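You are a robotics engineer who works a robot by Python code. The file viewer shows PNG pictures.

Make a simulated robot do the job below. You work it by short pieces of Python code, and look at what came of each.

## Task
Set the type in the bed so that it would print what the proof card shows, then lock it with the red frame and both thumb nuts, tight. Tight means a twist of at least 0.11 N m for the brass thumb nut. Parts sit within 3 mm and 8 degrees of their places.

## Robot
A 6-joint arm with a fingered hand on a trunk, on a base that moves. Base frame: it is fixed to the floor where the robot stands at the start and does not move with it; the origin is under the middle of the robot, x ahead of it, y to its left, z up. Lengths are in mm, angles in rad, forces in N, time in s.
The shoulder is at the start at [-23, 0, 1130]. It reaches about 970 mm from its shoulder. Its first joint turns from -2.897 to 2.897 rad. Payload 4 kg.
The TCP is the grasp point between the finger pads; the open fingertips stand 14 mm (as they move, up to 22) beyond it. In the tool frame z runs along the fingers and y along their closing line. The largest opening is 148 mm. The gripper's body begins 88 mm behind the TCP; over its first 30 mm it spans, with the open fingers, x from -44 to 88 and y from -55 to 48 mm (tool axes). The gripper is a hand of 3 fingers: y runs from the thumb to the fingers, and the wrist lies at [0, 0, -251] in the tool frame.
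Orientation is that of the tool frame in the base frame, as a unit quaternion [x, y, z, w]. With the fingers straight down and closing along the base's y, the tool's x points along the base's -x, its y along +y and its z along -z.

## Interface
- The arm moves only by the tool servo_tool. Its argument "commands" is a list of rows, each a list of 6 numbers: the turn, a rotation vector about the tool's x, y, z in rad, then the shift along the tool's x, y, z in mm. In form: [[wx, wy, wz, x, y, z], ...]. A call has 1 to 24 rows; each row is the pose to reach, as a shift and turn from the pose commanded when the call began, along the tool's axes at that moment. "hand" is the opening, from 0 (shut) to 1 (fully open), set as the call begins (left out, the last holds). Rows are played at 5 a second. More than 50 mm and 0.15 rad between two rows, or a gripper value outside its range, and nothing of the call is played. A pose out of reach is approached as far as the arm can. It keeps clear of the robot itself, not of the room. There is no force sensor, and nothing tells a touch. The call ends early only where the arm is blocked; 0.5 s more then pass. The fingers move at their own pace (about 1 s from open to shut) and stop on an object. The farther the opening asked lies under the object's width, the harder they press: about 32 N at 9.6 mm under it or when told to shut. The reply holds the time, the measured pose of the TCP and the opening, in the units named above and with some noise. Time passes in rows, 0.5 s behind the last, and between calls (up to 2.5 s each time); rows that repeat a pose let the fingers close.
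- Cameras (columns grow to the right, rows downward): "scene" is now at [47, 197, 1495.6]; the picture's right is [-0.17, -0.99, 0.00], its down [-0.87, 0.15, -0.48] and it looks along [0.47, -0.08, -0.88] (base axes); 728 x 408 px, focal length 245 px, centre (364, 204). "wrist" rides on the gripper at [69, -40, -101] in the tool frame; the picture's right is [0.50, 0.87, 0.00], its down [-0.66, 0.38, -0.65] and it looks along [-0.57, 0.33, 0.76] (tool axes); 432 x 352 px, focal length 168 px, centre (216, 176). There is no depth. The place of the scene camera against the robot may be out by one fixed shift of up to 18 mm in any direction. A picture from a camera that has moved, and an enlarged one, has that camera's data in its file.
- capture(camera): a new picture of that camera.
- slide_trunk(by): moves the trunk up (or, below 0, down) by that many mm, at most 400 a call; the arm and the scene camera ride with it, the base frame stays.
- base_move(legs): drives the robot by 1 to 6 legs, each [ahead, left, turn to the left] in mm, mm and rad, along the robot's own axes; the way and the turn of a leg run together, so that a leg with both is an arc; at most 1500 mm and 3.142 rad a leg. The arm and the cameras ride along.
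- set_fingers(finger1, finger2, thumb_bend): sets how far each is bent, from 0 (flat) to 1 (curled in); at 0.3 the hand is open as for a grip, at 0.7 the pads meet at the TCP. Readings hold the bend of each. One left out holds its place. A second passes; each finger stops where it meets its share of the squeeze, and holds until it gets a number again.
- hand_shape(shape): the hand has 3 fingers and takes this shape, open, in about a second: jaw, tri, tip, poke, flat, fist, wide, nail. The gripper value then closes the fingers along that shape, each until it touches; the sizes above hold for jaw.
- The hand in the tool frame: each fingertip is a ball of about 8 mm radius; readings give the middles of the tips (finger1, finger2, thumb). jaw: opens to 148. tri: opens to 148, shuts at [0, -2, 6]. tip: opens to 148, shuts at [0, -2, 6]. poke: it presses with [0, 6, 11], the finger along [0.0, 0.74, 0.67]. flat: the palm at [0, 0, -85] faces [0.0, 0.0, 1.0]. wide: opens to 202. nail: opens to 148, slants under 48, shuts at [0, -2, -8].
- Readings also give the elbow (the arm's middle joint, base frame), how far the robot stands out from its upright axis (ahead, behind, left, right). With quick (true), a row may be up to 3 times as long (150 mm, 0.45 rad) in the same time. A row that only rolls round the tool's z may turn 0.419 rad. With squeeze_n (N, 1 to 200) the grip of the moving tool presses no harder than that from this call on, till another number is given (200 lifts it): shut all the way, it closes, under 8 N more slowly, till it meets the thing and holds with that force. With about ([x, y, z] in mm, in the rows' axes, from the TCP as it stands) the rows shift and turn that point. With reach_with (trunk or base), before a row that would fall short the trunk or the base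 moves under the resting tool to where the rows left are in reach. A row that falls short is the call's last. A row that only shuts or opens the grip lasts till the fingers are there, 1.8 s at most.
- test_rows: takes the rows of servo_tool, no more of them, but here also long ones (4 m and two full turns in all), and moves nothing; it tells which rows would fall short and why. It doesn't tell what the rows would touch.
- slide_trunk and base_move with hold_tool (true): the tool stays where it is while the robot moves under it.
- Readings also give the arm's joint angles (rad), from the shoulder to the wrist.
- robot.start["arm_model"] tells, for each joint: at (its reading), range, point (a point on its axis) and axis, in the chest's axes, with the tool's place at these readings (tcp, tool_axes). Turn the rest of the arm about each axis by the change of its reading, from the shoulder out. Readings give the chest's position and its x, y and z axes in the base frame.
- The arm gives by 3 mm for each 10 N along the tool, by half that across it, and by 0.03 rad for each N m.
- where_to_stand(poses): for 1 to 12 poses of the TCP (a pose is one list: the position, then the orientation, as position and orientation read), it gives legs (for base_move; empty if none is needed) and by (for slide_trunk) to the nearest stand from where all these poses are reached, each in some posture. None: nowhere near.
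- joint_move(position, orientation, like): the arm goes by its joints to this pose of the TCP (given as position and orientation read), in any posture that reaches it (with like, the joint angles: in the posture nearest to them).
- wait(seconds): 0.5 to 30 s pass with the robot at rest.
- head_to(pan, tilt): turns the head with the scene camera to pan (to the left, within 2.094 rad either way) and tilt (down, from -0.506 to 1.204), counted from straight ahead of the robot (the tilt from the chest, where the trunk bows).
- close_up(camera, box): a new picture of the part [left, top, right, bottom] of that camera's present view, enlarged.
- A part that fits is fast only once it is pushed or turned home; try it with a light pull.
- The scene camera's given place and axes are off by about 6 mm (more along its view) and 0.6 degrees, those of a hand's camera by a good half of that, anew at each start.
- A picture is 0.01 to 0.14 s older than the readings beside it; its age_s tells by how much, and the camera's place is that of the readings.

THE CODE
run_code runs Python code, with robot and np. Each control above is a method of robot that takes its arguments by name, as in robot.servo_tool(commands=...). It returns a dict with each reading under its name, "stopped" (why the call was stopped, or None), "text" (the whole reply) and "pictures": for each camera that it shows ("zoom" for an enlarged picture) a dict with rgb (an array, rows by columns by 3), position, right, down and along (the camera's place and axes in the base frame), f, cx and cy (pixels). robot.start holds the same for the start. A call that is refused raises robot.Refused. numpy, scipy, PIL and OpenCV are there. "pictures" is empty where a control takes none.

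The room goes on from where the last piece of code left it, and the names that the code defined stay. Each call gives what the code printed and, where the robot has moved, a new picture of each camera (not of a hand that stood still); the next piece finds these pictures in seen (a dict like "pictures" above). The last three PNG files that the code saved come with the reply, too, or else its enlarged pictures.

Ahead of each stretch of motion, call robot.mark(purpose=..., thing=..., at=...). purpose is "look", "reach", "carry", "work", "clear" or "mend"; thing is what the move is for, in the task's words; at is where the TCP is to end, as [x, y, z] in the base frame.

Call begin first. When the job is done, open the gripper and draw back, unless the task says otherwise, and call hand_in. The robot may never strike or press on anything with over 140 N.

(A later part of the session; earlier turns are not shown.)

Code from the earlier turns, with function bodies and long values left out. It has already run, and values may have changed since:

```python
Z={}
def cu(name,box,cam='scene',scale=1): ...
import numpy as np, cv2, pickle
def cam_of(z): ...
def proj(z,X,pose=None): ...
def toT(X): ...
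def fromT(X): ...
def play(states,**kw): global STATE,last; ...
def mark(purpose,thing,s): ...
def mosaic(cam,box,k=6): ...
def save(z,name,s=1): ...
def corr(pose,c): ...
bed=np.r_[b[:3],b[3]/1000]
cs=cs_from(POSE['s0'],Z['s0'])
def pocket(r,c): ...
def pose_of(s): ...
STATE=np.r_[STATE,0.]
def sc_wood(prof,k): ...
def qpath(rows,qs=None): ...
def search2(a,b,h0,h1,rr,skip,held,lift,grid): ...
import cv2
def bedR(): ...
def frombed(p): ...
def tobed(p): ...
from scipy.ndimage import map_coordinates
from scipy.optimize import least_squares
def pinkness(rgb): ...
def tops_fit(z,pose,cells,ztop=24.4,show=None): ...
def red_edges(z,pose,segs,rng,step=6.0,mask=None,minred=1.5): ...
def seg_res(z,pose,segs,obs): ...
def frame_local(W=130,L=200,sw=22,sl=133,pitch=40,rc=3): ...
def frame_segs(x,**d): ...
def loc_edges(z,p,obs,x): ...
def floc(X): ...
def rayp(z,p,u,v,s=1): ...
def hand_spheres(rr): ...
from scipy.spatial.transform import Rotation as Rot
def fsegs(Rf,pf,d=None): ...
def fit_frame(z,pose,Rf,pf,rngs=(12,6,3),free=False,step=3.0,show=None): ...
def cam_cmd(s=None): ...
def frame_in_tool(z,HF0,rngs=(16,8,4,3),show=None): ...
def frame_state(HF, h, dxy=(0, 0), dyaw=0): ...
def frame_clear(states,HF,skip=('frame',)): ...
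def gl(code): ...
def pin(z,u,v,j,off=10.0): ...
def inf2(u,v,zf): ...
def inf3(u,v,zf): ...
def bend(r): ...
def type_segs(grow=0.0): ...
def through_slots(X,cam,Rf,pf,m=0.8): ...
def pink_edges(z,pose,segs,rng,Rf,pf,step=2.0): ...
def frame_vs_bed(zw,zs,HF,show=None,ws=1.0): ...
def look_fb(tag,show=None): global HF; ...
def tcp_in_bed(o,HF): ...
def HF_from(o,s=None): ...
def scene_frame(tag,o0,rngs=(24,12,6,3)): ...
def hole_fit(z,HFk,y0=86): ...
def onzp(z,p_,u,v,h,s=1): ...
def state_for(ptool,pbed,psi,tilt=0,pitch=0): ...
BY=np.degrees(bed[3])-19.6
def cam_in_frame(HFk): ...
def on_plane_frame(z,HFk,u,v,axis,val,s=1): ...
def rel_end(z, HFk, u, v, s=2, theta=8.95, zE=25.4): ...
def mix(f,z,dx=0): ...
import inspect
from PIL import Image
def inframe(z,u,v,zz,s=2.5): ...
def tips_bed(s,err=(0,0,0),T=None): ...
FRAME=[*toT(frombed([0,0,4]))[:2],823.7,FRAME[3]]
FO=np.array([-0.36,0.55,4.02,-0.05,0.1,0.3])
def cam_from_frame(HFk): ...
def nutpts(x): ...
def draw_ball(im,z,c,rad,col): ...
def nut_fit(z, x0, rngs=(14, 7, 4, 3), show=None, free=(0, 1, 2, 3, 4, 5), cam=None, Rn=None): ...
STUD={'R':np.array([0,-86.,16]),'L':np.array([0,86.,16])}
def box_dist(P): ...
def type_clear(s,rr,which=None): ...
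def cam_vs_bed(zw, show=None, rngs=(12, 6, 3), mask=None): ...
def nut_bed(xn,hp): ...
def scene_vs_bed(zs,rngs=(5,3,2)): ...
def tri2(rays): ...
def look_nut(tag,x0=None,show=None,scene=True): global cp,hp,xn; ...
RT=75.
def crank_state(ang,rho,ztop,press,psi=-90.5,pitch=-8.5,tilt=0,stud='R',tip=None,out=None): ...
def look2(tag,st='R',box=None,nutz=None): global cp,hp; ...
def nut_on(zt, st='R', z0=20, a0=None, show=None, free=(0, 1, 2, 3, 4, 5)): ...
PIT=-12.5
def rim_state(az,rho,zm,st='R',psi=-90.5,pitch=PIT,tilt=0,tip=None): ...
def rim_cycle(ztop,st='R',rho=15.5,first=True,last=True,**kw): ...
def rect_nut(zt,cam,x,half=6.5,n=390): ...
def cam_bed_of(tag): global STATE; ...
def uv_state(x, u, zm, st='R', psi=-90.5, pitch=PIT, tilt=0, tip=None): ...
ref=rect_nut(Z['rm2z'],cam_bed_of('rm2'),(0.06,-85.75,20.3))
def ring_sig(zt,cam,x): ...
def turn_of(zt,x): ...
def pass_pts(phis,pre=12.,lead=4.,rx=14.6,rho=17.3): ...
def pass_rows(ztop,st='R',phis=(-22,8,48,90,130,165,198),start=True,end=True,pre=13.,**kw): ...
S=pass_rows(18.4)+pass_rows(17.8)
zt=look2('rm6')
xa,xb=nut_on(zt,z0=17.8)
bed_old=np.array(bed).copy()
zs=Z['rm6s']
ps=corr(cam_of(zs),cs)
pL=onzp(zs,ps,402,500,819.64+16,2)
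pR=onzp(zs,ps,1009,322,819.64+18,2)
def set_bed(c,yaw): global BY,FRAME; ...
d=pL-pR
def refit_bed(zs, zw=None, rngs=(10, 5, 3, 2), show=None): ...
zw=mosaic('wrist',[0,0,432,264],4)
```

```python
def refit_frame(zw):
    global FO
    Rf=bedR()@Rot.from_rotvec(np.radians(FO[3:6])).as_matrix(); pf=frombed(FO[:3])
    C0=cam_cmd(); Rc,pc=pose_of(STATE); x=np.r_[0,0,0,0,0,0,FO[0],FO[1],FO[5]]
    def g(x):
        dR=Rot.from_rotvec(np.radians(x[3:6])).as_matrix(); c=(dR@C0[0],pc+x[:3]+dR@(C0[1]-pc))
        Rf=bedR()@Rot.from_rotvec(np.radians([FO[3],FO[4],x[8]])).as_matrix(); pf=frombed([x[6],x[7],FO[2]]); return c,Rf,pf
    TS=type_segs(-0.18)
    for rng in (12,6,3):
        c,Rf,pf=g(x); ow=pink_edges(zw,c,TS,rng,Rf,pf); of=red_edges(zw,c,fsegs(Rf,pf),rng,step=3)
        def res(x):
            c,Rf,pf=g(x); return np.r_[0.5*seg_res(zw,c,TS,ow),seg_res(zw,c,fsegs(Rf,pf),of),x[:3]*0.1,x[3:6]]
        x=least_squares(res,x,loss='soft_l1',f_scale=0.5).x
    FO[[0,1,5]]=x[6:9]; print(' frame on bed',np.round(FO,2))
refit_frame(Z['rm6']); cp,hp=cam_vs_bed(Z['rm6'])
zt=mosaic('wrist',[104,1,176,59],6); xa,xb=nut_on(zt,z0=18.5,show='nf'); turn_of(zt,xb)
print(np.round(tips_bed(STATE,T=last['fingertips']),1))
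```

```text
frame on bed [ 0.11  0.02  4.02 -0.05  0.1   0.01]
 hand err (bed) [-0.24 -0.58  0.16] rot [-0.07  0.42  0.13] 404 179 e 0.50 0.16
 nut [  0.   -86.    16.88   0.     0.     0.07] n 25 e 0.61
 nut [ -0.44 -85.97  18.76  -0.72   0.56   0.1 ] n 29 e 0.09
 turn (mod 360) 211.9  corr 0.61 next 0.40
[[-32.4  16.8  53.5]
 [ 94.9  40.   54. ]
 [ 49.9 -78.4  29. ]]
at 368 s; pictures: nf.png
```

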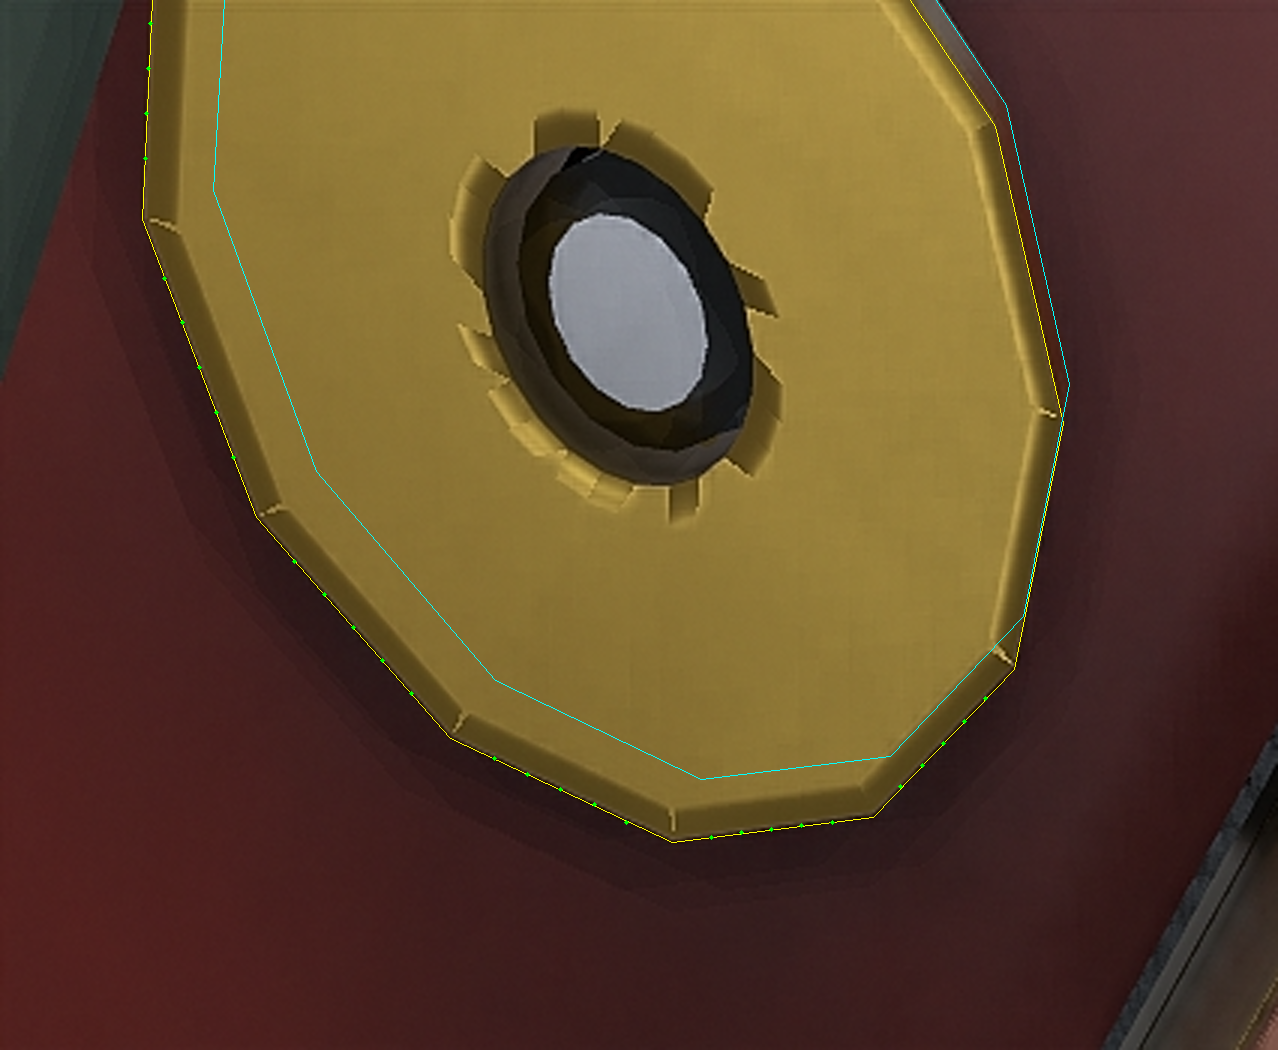

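```python
PS=-90+BY
def safe_rows(ztop,st='R',start=True,end=True,pts=None,**kw):
    zm=max(13.6,ztop-4.5); zh=ztop+11.5; S=[]
    pts=pts or [(14.6,6),(11.8,9),(6.5,7.5),(0,4.3),(-8,1.2),(-13.6,-2.2),(-14.3,-7)]
    if start: S+=[uv_state(21.5,2.5,zm+2.5,st,**kw)]
    S+=[uv_state(x,u,zm,st,**kw) for x,u in pts]
    if end: S+=[uv_state(-20,-7.5,zm+5,st,**kw),uv_state(-10,-5,zh,st,**kw),uv_state(19,0,zh,st,**kw)]
    return S
R1=safe_rows(18.7,psi=PS)
hop=R1[-1]
S=[(STATE+hop)/2+[0,0,1,0,0,0],hop]+R1[:3]
print(np.round(S,1)); print([np.round(type_clear(s,(RT,)*3)[0],1).tolist() for s in S])
mark('work','brass thumb nut',S[-1])
r=play(S)
def look3(tag,st='R',z0=18,show=None):
    global zt,xb,cp,hp
    zs=cu(tag+'s',[362,160,442,228],'scene',2); refit_bed(zs,rngs=(8,4,2))
    zw=mosaic('wrist',[0,0,432,264],4); Z[tag]=zw; cp,hp=cam_vs_bed(zw)
    c=proj(zw,frombed(np.r_[STUD[st][:2],17])[None],cp)[0]
    u=(c[0]-zw['cx'])/zw['f']*168+216; v=(c[1]-zw['cy'])/zw['f']*168+176
    zt=mosaic('wrist',[u-35,v-28,u+35,v+28],6); Z[tag+'z']=zt; save(zt,tag+'z',1.5)
    print(' tips',[np.round(tobed(hp[1]+hp[0]@np.array(t)),1).tolist() for t in last['fingertips']],last['fingertips'])
    xa,xb=nut_on(zt,st,z0=z0,show=show); turn_of(zt,xb)
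look3('rm7',z0=18.6)
```

```text
[[ 421.9 -131.2  872.2  -95.6    0.   -12.5]
 [ 412.3 -132.9  871.6 -100.7    0.   -12.5]
 [ 414.2 -135.8  858.1 -100.7    0.   -12.5]
 [ 406.8 -138.   855.6 -100.7    0.   -12.5]
 [ 403.5 -140.4  855.6 -100.7    0.   -12.5]]
[[20.2, 39.9, 9.7], [19.7, 35.3, 14.8], [6.1, 30.3, 16.5], [3.6, 23.0, 19.1], [4.0, 20.4, 21.8]]
rm7s 6.00 times; it has an f, cx and cy of its own 1472.5 136.0 264.0
 bed moved [0.04 0.12 0.04] now T [ 396.51 -114.26] yaw -10.68 356 258 e 0.23 | from the start 17.4 mm -10.2 deg
 hand err (bed) [0.76 0.17 0.6 ] rot [0.   0.14 0.31] 454 171 e 0.51 0.18
 tips [[-51.9, 12.7, 39.1], [77.5, 13.4, 39.4], [12.7, -96.2, 14.0]] [[64.2, 36.8, 5.7], [-65.2, 37.1, 5.2], [0.1, -75.2, 6.5]]
 nut [  0.   -86.    17.57   0.     0.    -1.48] n 47 e 0.66
 nut [ -0.78 -85.99  18.87   0.37   0.04   0.56] n 39 e 0.08
 turn (mod 360) 211.5  corr 0.51 next 0.29
at 369 s; pictures: scene, wrist, rm7s.png, rm7z.png
```

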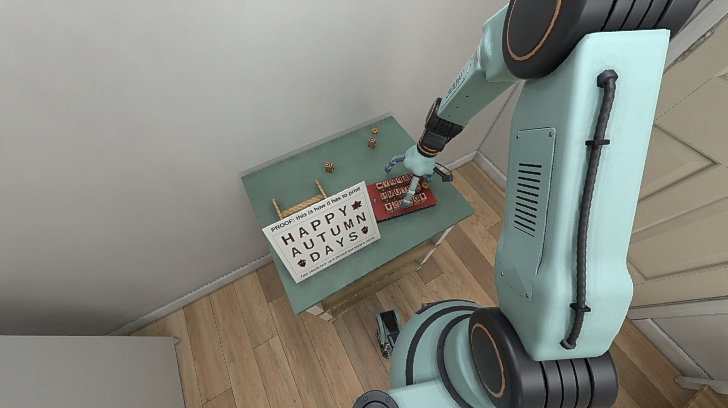

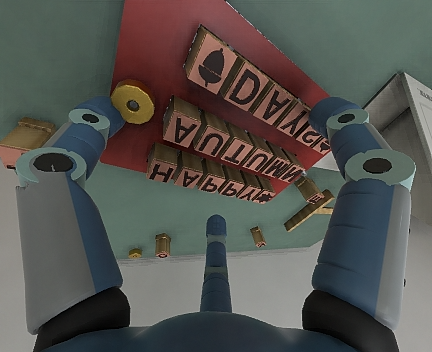

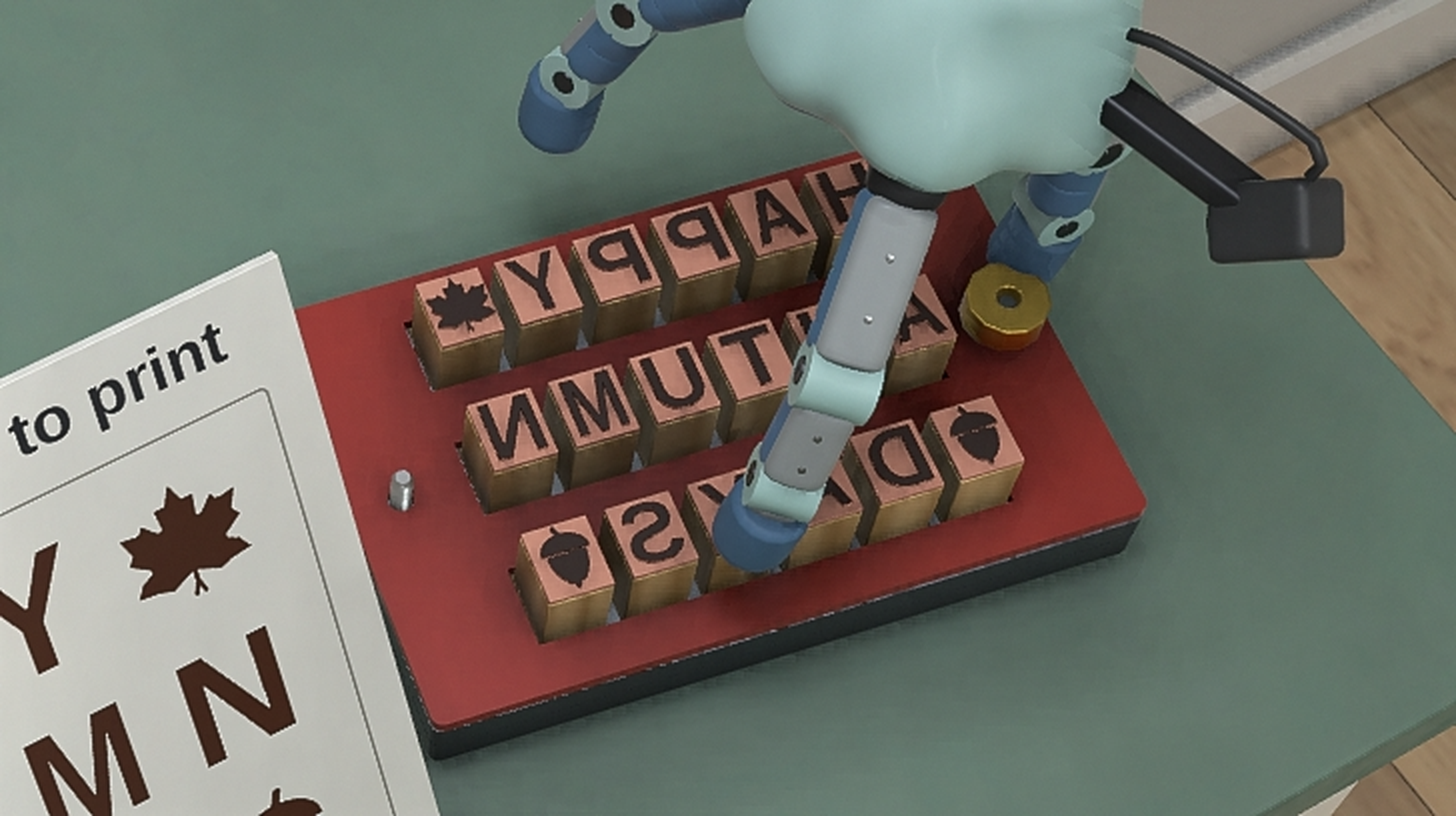

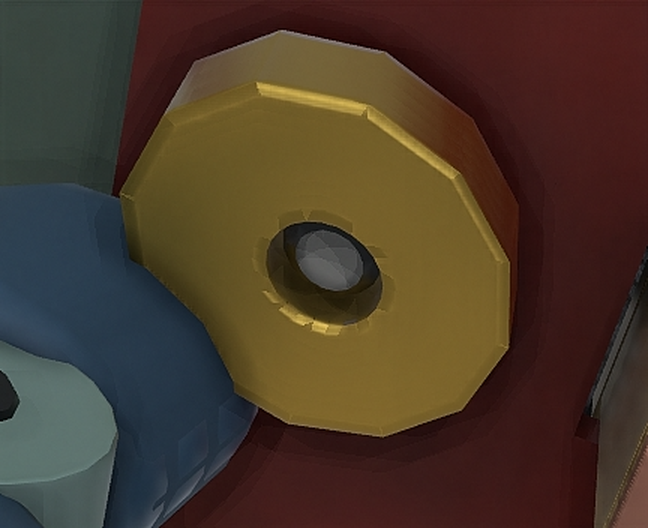

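```python
S=[uv_state(x,u,14.2,psi=PS) for x,u in ((7,11),(2,6),(-2,3.5))]
mark('work','brass thumb nut',S[-1])
r=play(S)
look3('rm8',z0=18.6)
```

```text
rm8s 6.00 times; it has an f, cx and cy of its own 1472.5 136.0 264.0
 bed moved [-0.57  0.28 -0.4 ] now T [ 396.06 -113.8 ] yaw -11.09 366 248 e 0.23 | from the start 17.9 mm -10.6 deg
 hand err (bed) [ 1.37 -1.54  1.17] rot [-0.53  0.13  0.46] 217 169 e 0.86 0.27
 tips [[-64.6, 15.6, 39.4], [64.7, 17.6, 39.6], [1.1, -101.3, 16.2]] [[64.2, 36.8, 5.7], [-65.2, 37.1, 5.2], [0.1, -83.2, 3.8]]
 nut [  0.   -86.    17.38   0.     0.    15.2 ] n 19 e 0.69
 nut [ -1.15 -84.87  19.51  -0.36   0.38   9.24] n 46 e 0.08
 turn (mod 360) 352.8  corr 0.58 next 0.48
at 370 s; pictures: scene, wrist, rm8s.png, rm8z.png
```

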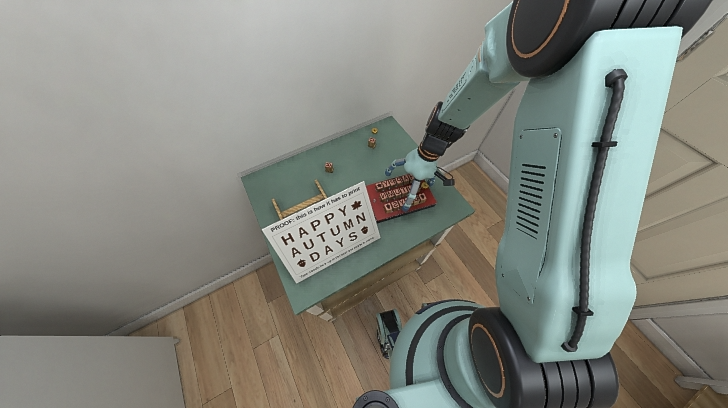

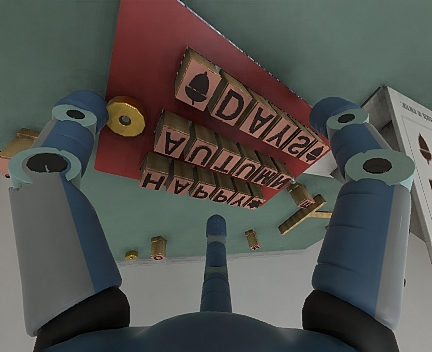

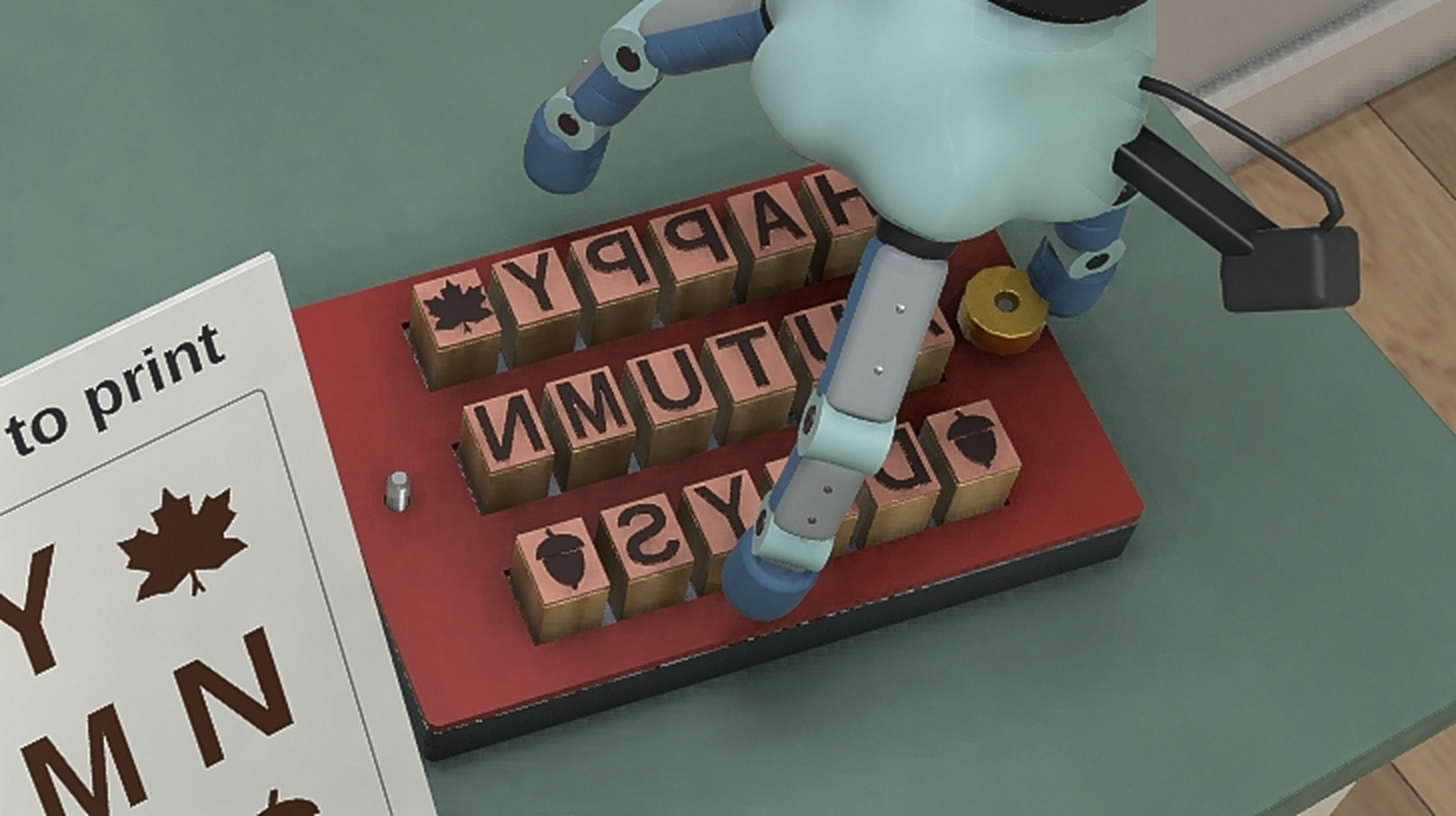

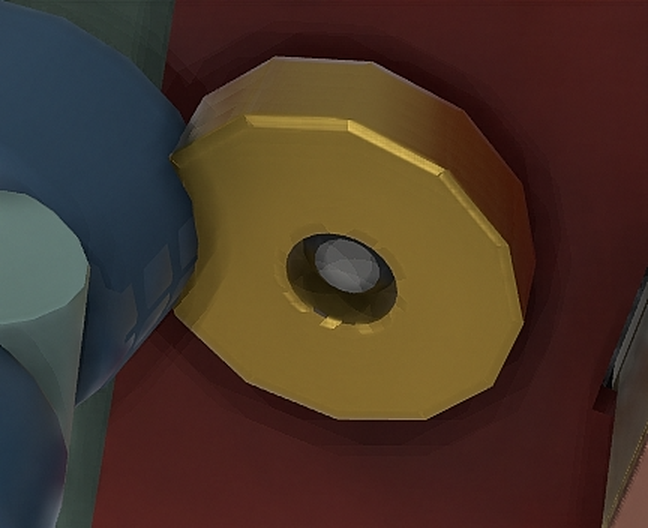

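```python
set_bed(fromT([396.5,-114.3,819.64]),np.radians(19.6-10.7))
cp,hp=cam_vs_bed(Z['rm8'],rngs=(22,14,8,4,3),show='cvb')
zt=Z['rm8z']; xa,xb=nut_on(zt,z0=18.6); turn_of(zt,xb)
print(np.round(tobed(hp[1]+hp[0]@np.array([0.1,-83.2,3.8])),1))
cam=(bedR().T@cp[0],tobed(cp[1]))
Image.fromarray(np.hstack([ref,rect_nut(zt,cam,xb)])).save('rect.png')
```

```text
hand err (bed) [ 1.97 -3.11  1.06] rot [-0.25 -0.06  0.93] 472 198 e 0.53 0.18
 nut [  0.   -86.    17.59   0.     0.    10.74] n 45 e 0.47
 nut [ -1.05 -85.94  19.07  -0.07   0.2    9.27] n 46 e 0.09
 turn (mod 360) 352.8  corr 0.58 next 0.49
[   1.2 -102.3   15.7]
at 370 s; pictures: cvb.png, rect.png
```

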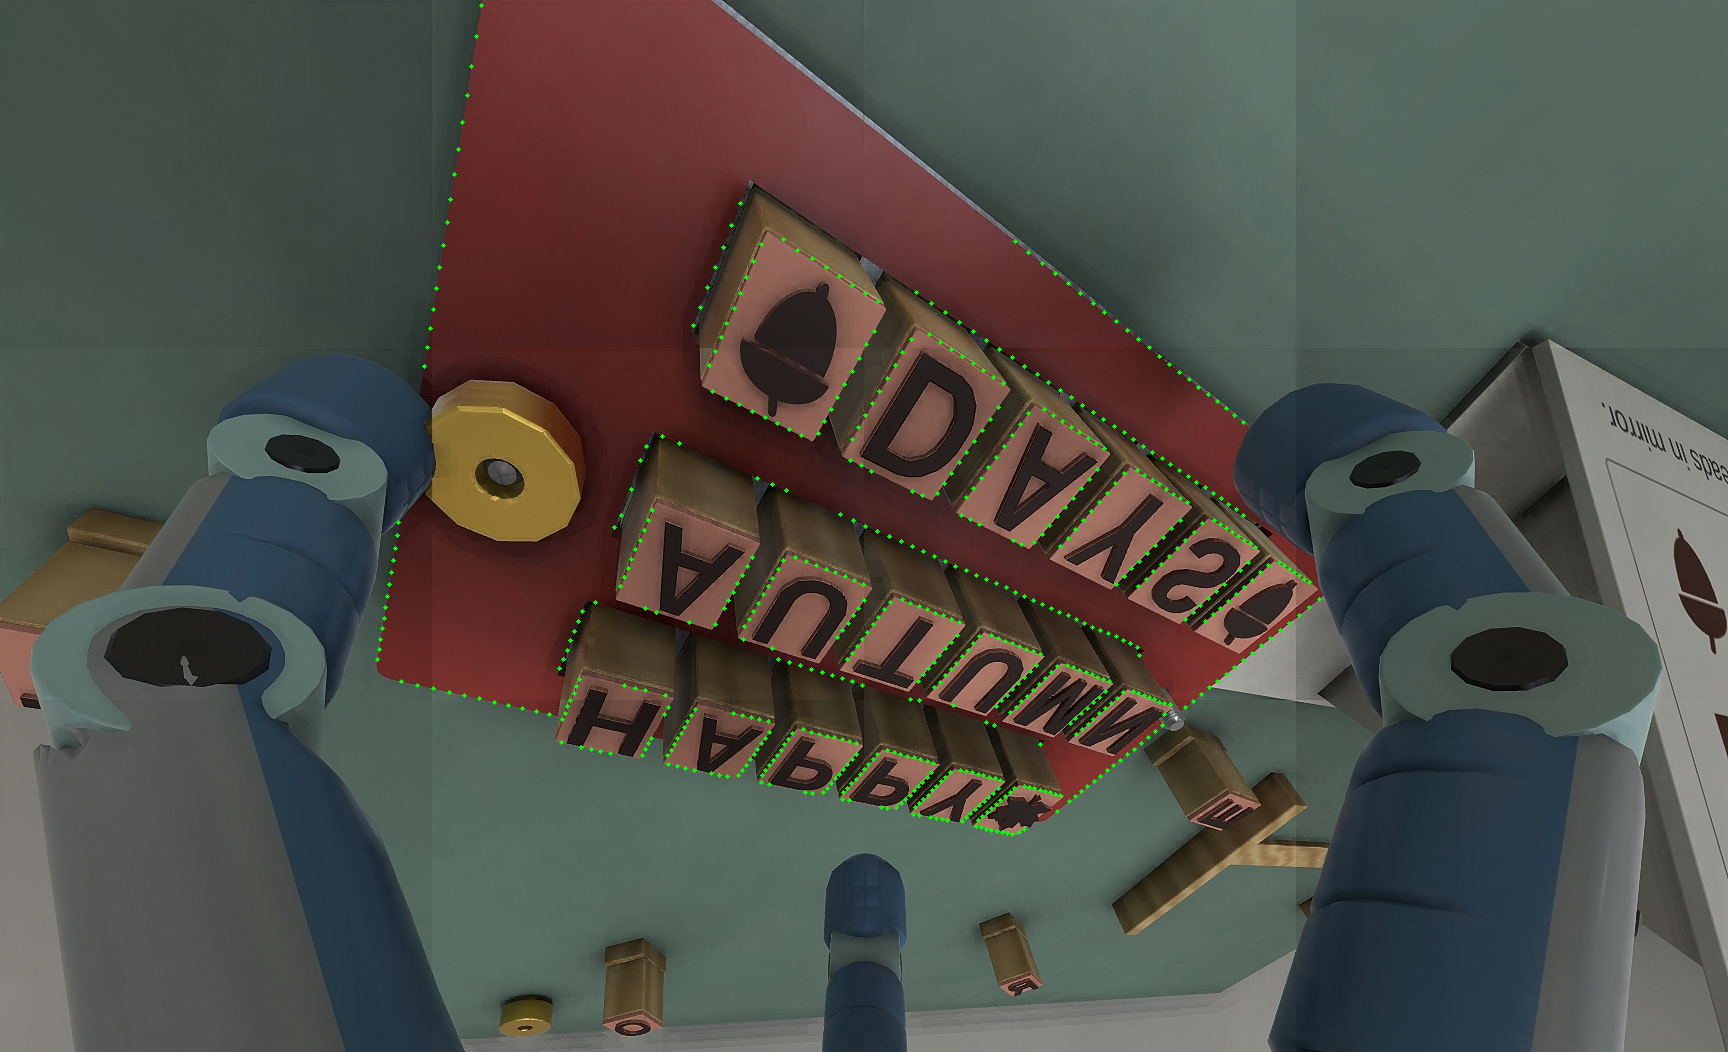

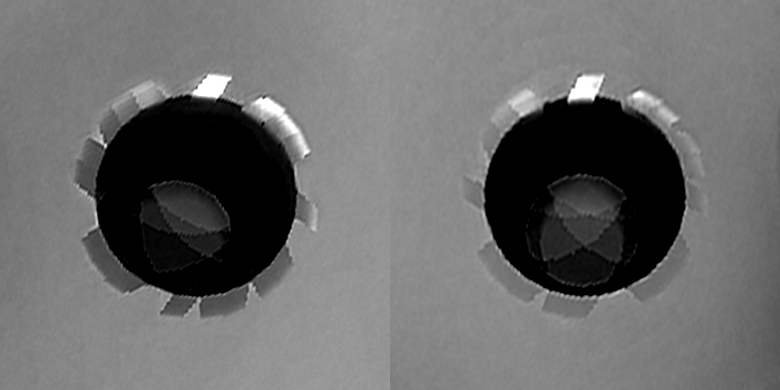

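```python
STUD['R']=np.array([-0.5,-86,16.]); STUD['L']=np.array([-0.5,86,16.])
PTS=[(13,11),(7.5,11),(1,8),(-5.5,4),(-11.5,-0.5),(-14,-6.5)]
def safe_rows(ztop,st='R',start=True,end=True,pts=None,**kw):
    zm=max(13.6,ztop-4.5); zh=ztop+11.5; S=[]
    if start: S+=[uv_state(19,11,zm+2.5,st,**kw)]
    S+=[uv_state(x,u,zm,st,**kw) for x,u in (pts or PTS)]
    if end: S+=[uv_state(-20,-7,zm+5.5,st,**kw),uv_state(-10,-2,zh,st,**kw),uv_state(16,9,zh,st,**kw)]
    return S
def look3(tag,st='R',z0=18,show=None,adopt=False):
    global zt,xb,cp,hp
    zs=cu(tag+'s',[362,160,442,228],'scene',2)
    zw=mosaic('wrist',[0,0,432,264],4); Z[tag]=zw; cp,hp=cam_vs_bed(zw,rngs=(22,14,8,4,3))
    c=proj(zw,frombed(np.r_[STUD[st][:2],17])[None],cp)[0]
    u=(c[0]-zw['cx'])/zw['f']*168+216; v=(c[1]-zw['cy'])/zw['f']*168+176
    zt=mosaic('wrist',[u-35,v-28,u+35,v+28],6); Z[tag+'z']=zt
    print(' tips',[np.round(tobed(hp[1]+hp[0]@np.array(t)),1).tolist() for t in last['fingertips']],last['fingertips'])
    xa,xb=nut_on(zt,st,z0=z0,show=show); turn_of(zt,xb)
    cam=(bedR().T@cp[0],tobed(cp[1]))
    a=cv2.resize(zt['rgb'],None,fx=390/zt['rgb'].shape[0],fy=390/zt['rgb'].shape[0]); b=np.repeat(np.hstack([ref,rect_nut(zt,cam,xb)])[...,None],3,2)
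    Image.fromarray(np.hstack([a[:390],b])).save(tag+'z.png')
PS=-90+BY
S=safe_rows(18.3,start=False,pts=[(-7.5,2.5),(-12,-1),(-14,-6.5)],psi=PS)+safe_rows(18,psi=PS)
mark('work','brass thumb nut',S[-1])
r=play(S)
look3('rm9',z0=17.8)
```

```text
rm9s 6.00 times; it has an f, cx and cy of its own 1472.5 136.0 264.0
 hand err (bed) [ 1.88 -0.15  0.85] rot [0.17 0.31 1.14] 184 127 e 0.85 0.25
 tips [[-47.5, 11.5, 55.0], [81.8, 14.2, 54.9], [19.0, -94.6, 31.0]] [[64.2, 36.8, 5.7], [-65.2, 37.1, 5.2], [-0.3, -73.1, 5.2]]
 nut [ -0.5  -86.    16.21   0.     0.    11.05] n 4 e 0.36
 nut [  9.91 -83.42 -22.28  -1.2   -2.33  15.55] n 3 e 0.00
 turn (mod 360) 286.5  corr 0.34 next 0.26
at 374 s; pictures: scene, wrist, rm9s.png, rm9z.png
```

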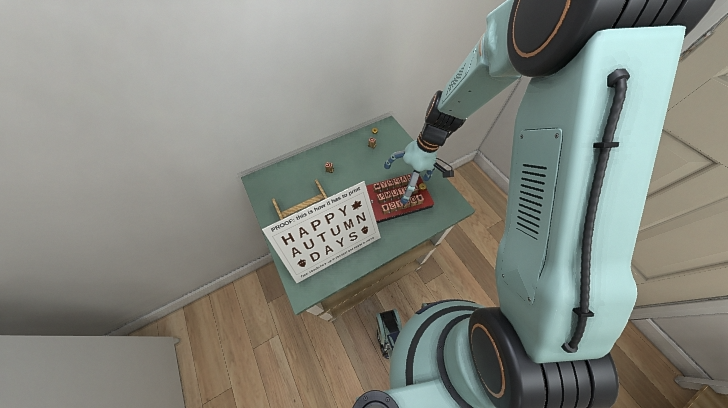

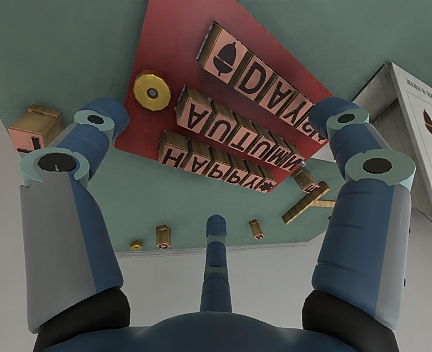

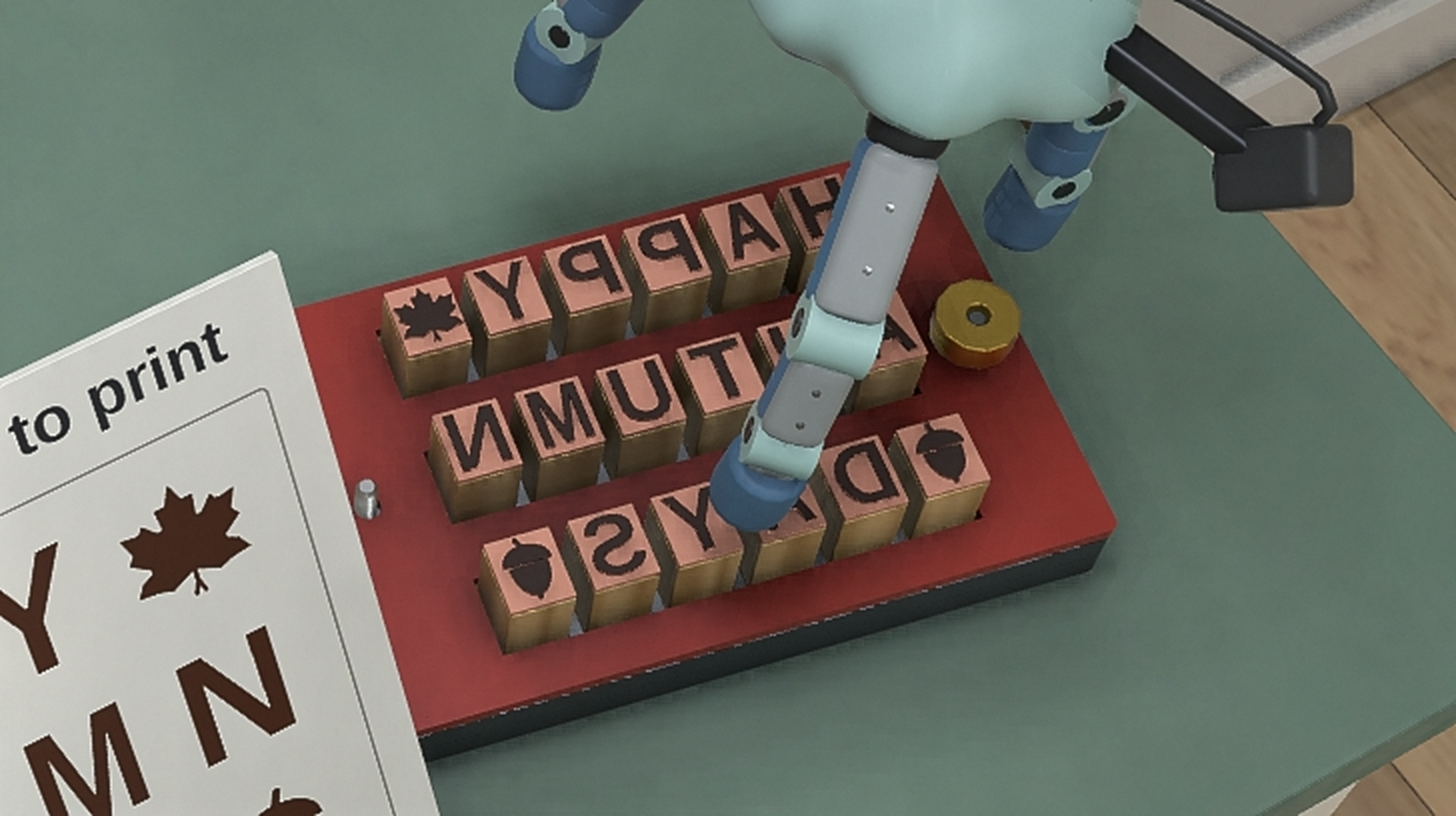

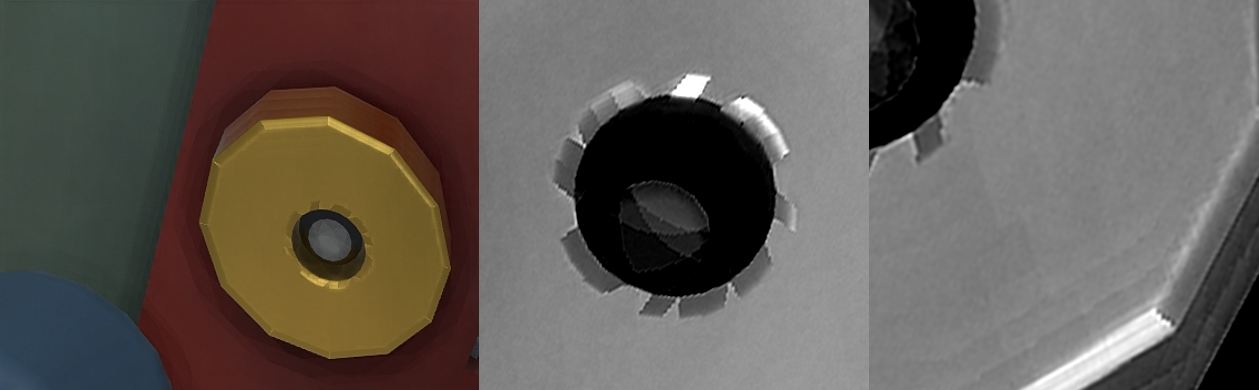

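```python
zs=Z['rm9s']; ps=corr(cam_of(zs),cs)
pL=onzp(zs,ps,366,485,819.64+16,2); pR=onzp(zs,ps,978,316,819.64+17.7,2)
d=pL-pR; set_bed((pL+pR)/2,np.arctan2(d[1],d[0])-np.pi/2)
refit_bed(zs)
refit_frame(Z['rm9']); cp,hp=cam_vs_bed(Z['rm9'],rngs=(22,14,8,4,3))
zt=Z['rm9z']; xa,xb=nut_on(zt,z0=17.8); turn_of(zt,xb)
cam=(bedR().T@cp[0],tobed(cp[1]))
Image.fromarray(np.hstack([ref,rect_nut(zt,cam,xb)])).save('rect.png')
for n,p in (('near-left',[-65,100,0]),('far-left',[65,100,0]),('near-right',[-65,-100,0]),('far-right',[65,-100,0]),('studL',STUD['L']),('studR',STUD['R'])): print(n,np.round(toT(frombed(p)),1))
zc=cu('cardbase',[300,100,372,159],'wrist',2)
zc=cu('cardbase2',[330,50,402,109],'wrist',2)
```

```text
bed moved [-0.09 -0.37  0.37] now T [ 397.04 -104.68] yaw -11.80 375 243 e 0.21 | from the start 22.3 mm -11.3 deg
 frame on bed [ 0.14 -0.64  4.02 -0.05  0.1   0.17]
 hand err (bed) [0.01 1.44 0.93] rot [-0.03  0.29  0.11] 478 194 e 0.29 0.21
 nut [ -0.5  -86.    19.31   0.     0.    17.09] n 50 e 0.41
 nut [ -0.24 -85.89  18.76  -0.17   0.12  17.09] n 52 e 0.06
 turn (mod 360) 44.9  corr 0.51 next 0.34
near-left [353.9   6.5 819.6]
far-left [481.1 -20.1 819.6]
near-right [ 313.  -189.3  819.6]
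far-right [ 440.2 -215.9  819.6]
studL [414.1 -20.4 835.6]
studR [ 379.  -188.8  835.6]
cardbase 5.97 times; it has an f, cx and cy of its own 1002.8 -499.9 453.4
cardbase2 5.97 times; it has an f, cx and cy of its own 1002.8 -678.9 751.7
at 374 s; pictures: rect.png, cardbase.png, cardbase2.png
```

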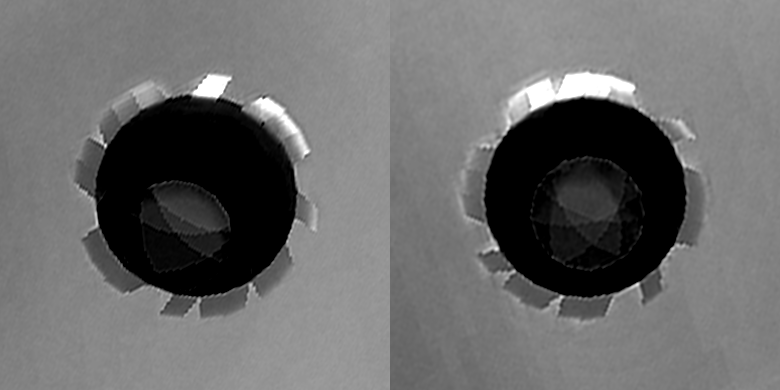

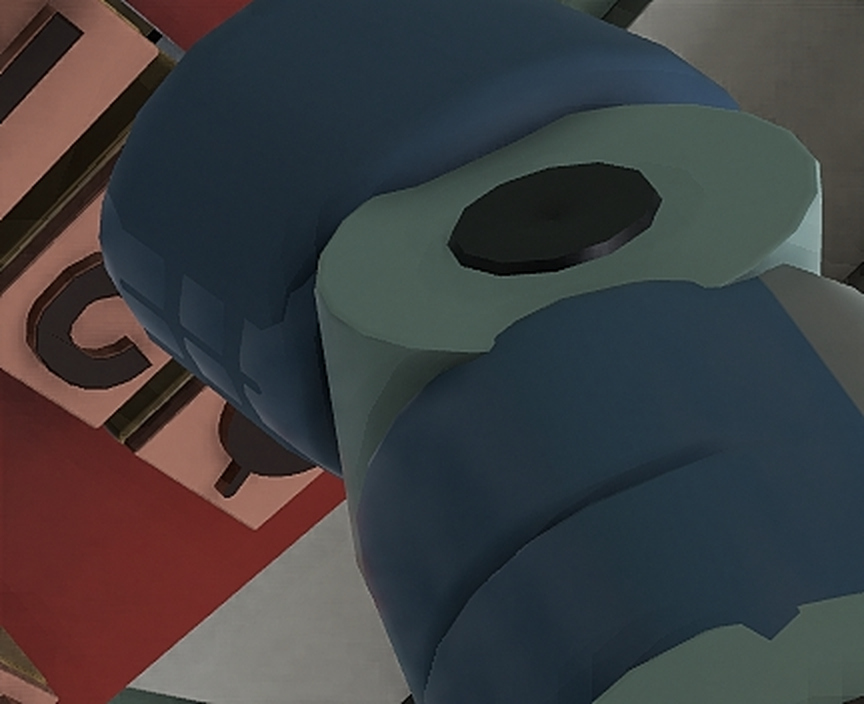

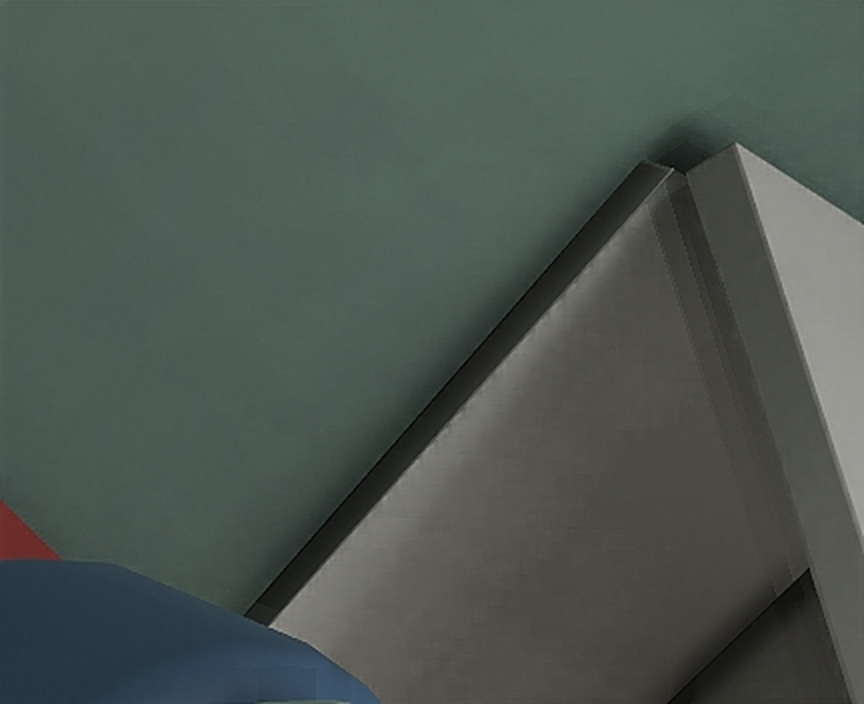

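```python
def depth_of(zt,cam,x,show=None):
    img=zt['rgb'].astype(float); a=np.radians(np.arange(0,360,6.))
    def circ(z,rad,score,sign,rng=0.9):
        c=np.array(x[:2],float)
        for it,rg in enumerate((rng,0.5,0.35)):
            pts=[]
            for t in a:
                rr=np.arange(rad-rg,rad+rg,0.02); P=np.c_[c[0]+rr*np.cos(t),c[1]+rr*np.sin(t),np.full(rr.size,z)]; q=proj(zt,P,cam)
                v=np.stack([map_coordinates(img[...,k],[q[:,1]-.5,q[:,0]-.5],order=1) for k in range(3)],1)
                from scipy.ndimage import gaussian_filter1d
                g=sign*np.gradient(gaussian_filter1d(score(v),2)); k=np.argmax(g)
                if 1<k<len(rr)-2: pts.append(P[k,:2])
            pts=np.array(pts); s=least_squares(lambda y:np.linalg.norm(pts-y[:2],axis=1)-y[2],[*c,rad],loss='cauchy',f_scale=0.03); c=s.x[:2]
        return s.x
    b=circ(x[2],3.3,lambda v:v[:,0]-v[:,2],1); d=circ(16,1.94,lambda v:v[:,2],-1)
    t=(cam[1][:2]-b[:2])/(cam[1][2]-x[2]); dz=(d[:2]-b[:2])@t/(t@t)
    print(' bore',np.round(b,2),'disc',np.round(d,2),'view',np.round(t,2),'-> stud depth %.2f'%(x[2]-16+dz))
    return x[2]-16+dz
depth_of(Z['rm9z'],cam,xb)
keep=(np.array(bed).copy(),FO.copy())
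set_bed(bed_old[:2],bed_old[3]); FO[:]=[-0.36,0.55,4.02,-0.05,0.1,0.3]
for tag,x in (('rm2',(0.06,-85.75,20.3)),('rm4',(0.09,-85.74,19.65)),('rm5',(-0.11,-85.81,18.69))): depth_of(Z[tag+'z'],cam_bed_of(tag),x)
set_bed(keep[0][:2],keep[0][3]); FO[:]=keep[1]
save(Z['rm9z'],'rm9z',2.5)
```

```text
bore [ -0.29 -85.91   3.33] disc [  0.24 -85.84   1.99] view [-0.4  -0.05] -> stud depth 1.45
 hand err (bed) [-0.65  1.1   0.08] rot [0.   0.41 0.24] 469 143 e 0.44 0.17
 bore [  0.03 -85.79   3.35] disc [  0.3  -85.92   1.98] view [-0.39  0.2 ] -> stud depth 3.62
 hand err (bed) [ 0.46 -0.39 -0.13] rot [0.03 0.4  0.23] 470 154 e 0.44 0.15
 bore [  0.06 -85.77   3.33] disc [  0.32 -85.89   1.98] view [-0.39  0.14] -> stud depth 2.96
 hand err (bed) [ 0.93 -0.04  0.24] rot [0.07 0.41 0.37] 469 156 e 0.46 0.15
 bore [ -0.14 -85.81   3.33] disc [  0.13 -85.91   1.98] view [-0.38  0.14] -> stud depth 1.97
at 374 s; pictures: rm9z.png
```

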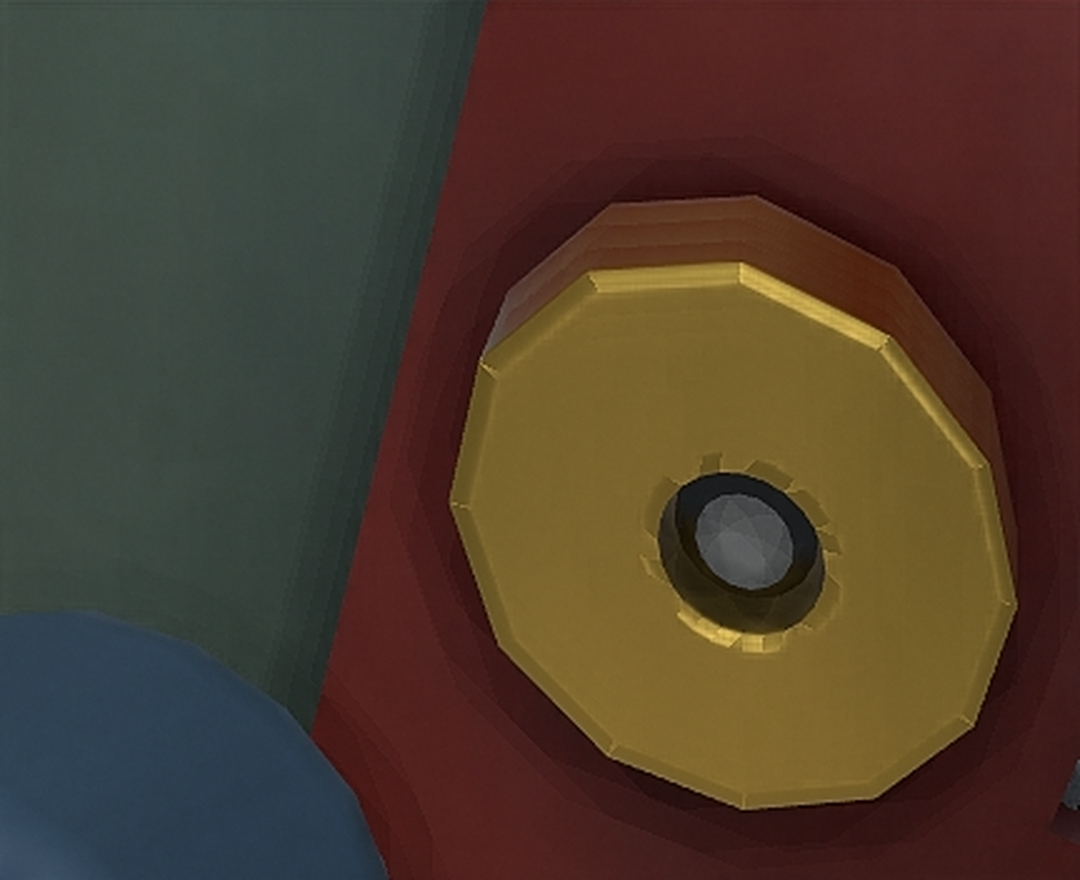

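```python
STUD['R']=np.array([-0.25,-85.9,16.]); STUD['L']=np.array([-0.25,86,16.])
def uv_state(x,u,zm,st='R',psi=None,pitch=PIT,tilt=0,tip=None):
    sg=1 if st=='R' else -1
    if psi is None: psi=BY-90 if st=='R' else BY-270
    p=np.r_[STUD[st][:2]+sg*np.array([x,-u]),zm]
    return state_for(np.array([0,-74.5,5.7]) if tip is None else tip,p-np.array([0.2,0.7,0.2]),psi,tilt,pitch)
PTS=[(14,7),(10.5,9.5),(5,10),(-1,8.5),(-7,5.5),(-12,1),(-14.3,-5.5)]
def safe_rows(ztop,st='R',start=True,end=True,pts=None,**kw):
    zm=max(13.6,ztop-4.5); zh=ztop+11.5; S=[]
    if start: S+=[uv_state(20.5,6,zm+2.5,st,**kw)]
    S+=[uv_state(x,u,zm,st,**kw) for x,u in (pts or PTS)]
    if end: S+=[uv_state(-20,-7,zm+5.5,st,**kw),uv_state(-10,-3,zh,st,**kw),uv_state(18,4,zh,st,**kw)]
    return S
S=safe_rows(18.1)
S=[S[-1]]+S
print(np.round(STATE,1),np.round(S[:2],1))
mark('work','brass thumb nut',S[-1])
r=play(S,squeeze_n=6)
look3('rm10',z0=18.2); depth_of(zt,(bedR().T@cp[0],tobed(cp[1])),xb)
```

```text
[ 407.2 -141.   870.9 -100.7    0.   -12.5] [[ 410.3 -127.   870.7 -101.8    0.   -12.5]
 [ 412.4 -129.4  857.2 -101.8    0.   -12.5]]
rm10s 6.00 times; it has an f, cx and cy of its own 1472.5 136.0 264.0
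 hand err (bed) [-0.63 -0.47  1.33] rot [-0.06  0.28  0.21] 490 176 e 0.29 0.21
 tips [[-47.4, 17.4, 55.1], [82.0, 18.0, 55.0], [17.1, -91.1, 30.5]] [[64.2, 36.8, 5.7], [-65.2, 37.1, 5.2], [0.0, -74.6, 6.0]]
 nut [ -0.25 -85.9   18.23   0.     0.    25.02] n 44 e 0.39
 nut [ -0.27 -85.74  18.32  -0.67   0.08  25.15] n 44 e 0.05
 turn (mod 360) 216.9  corr 0.63 next 0.30
 bore [ -0.32 -85.77   3.34] disc [  0.23 -85.86   1.99] view [-0.41  0.06] -> stud depth 0.96
at 377 s; pictures: scene, wrist, rm10s.png, rm10z.png
```

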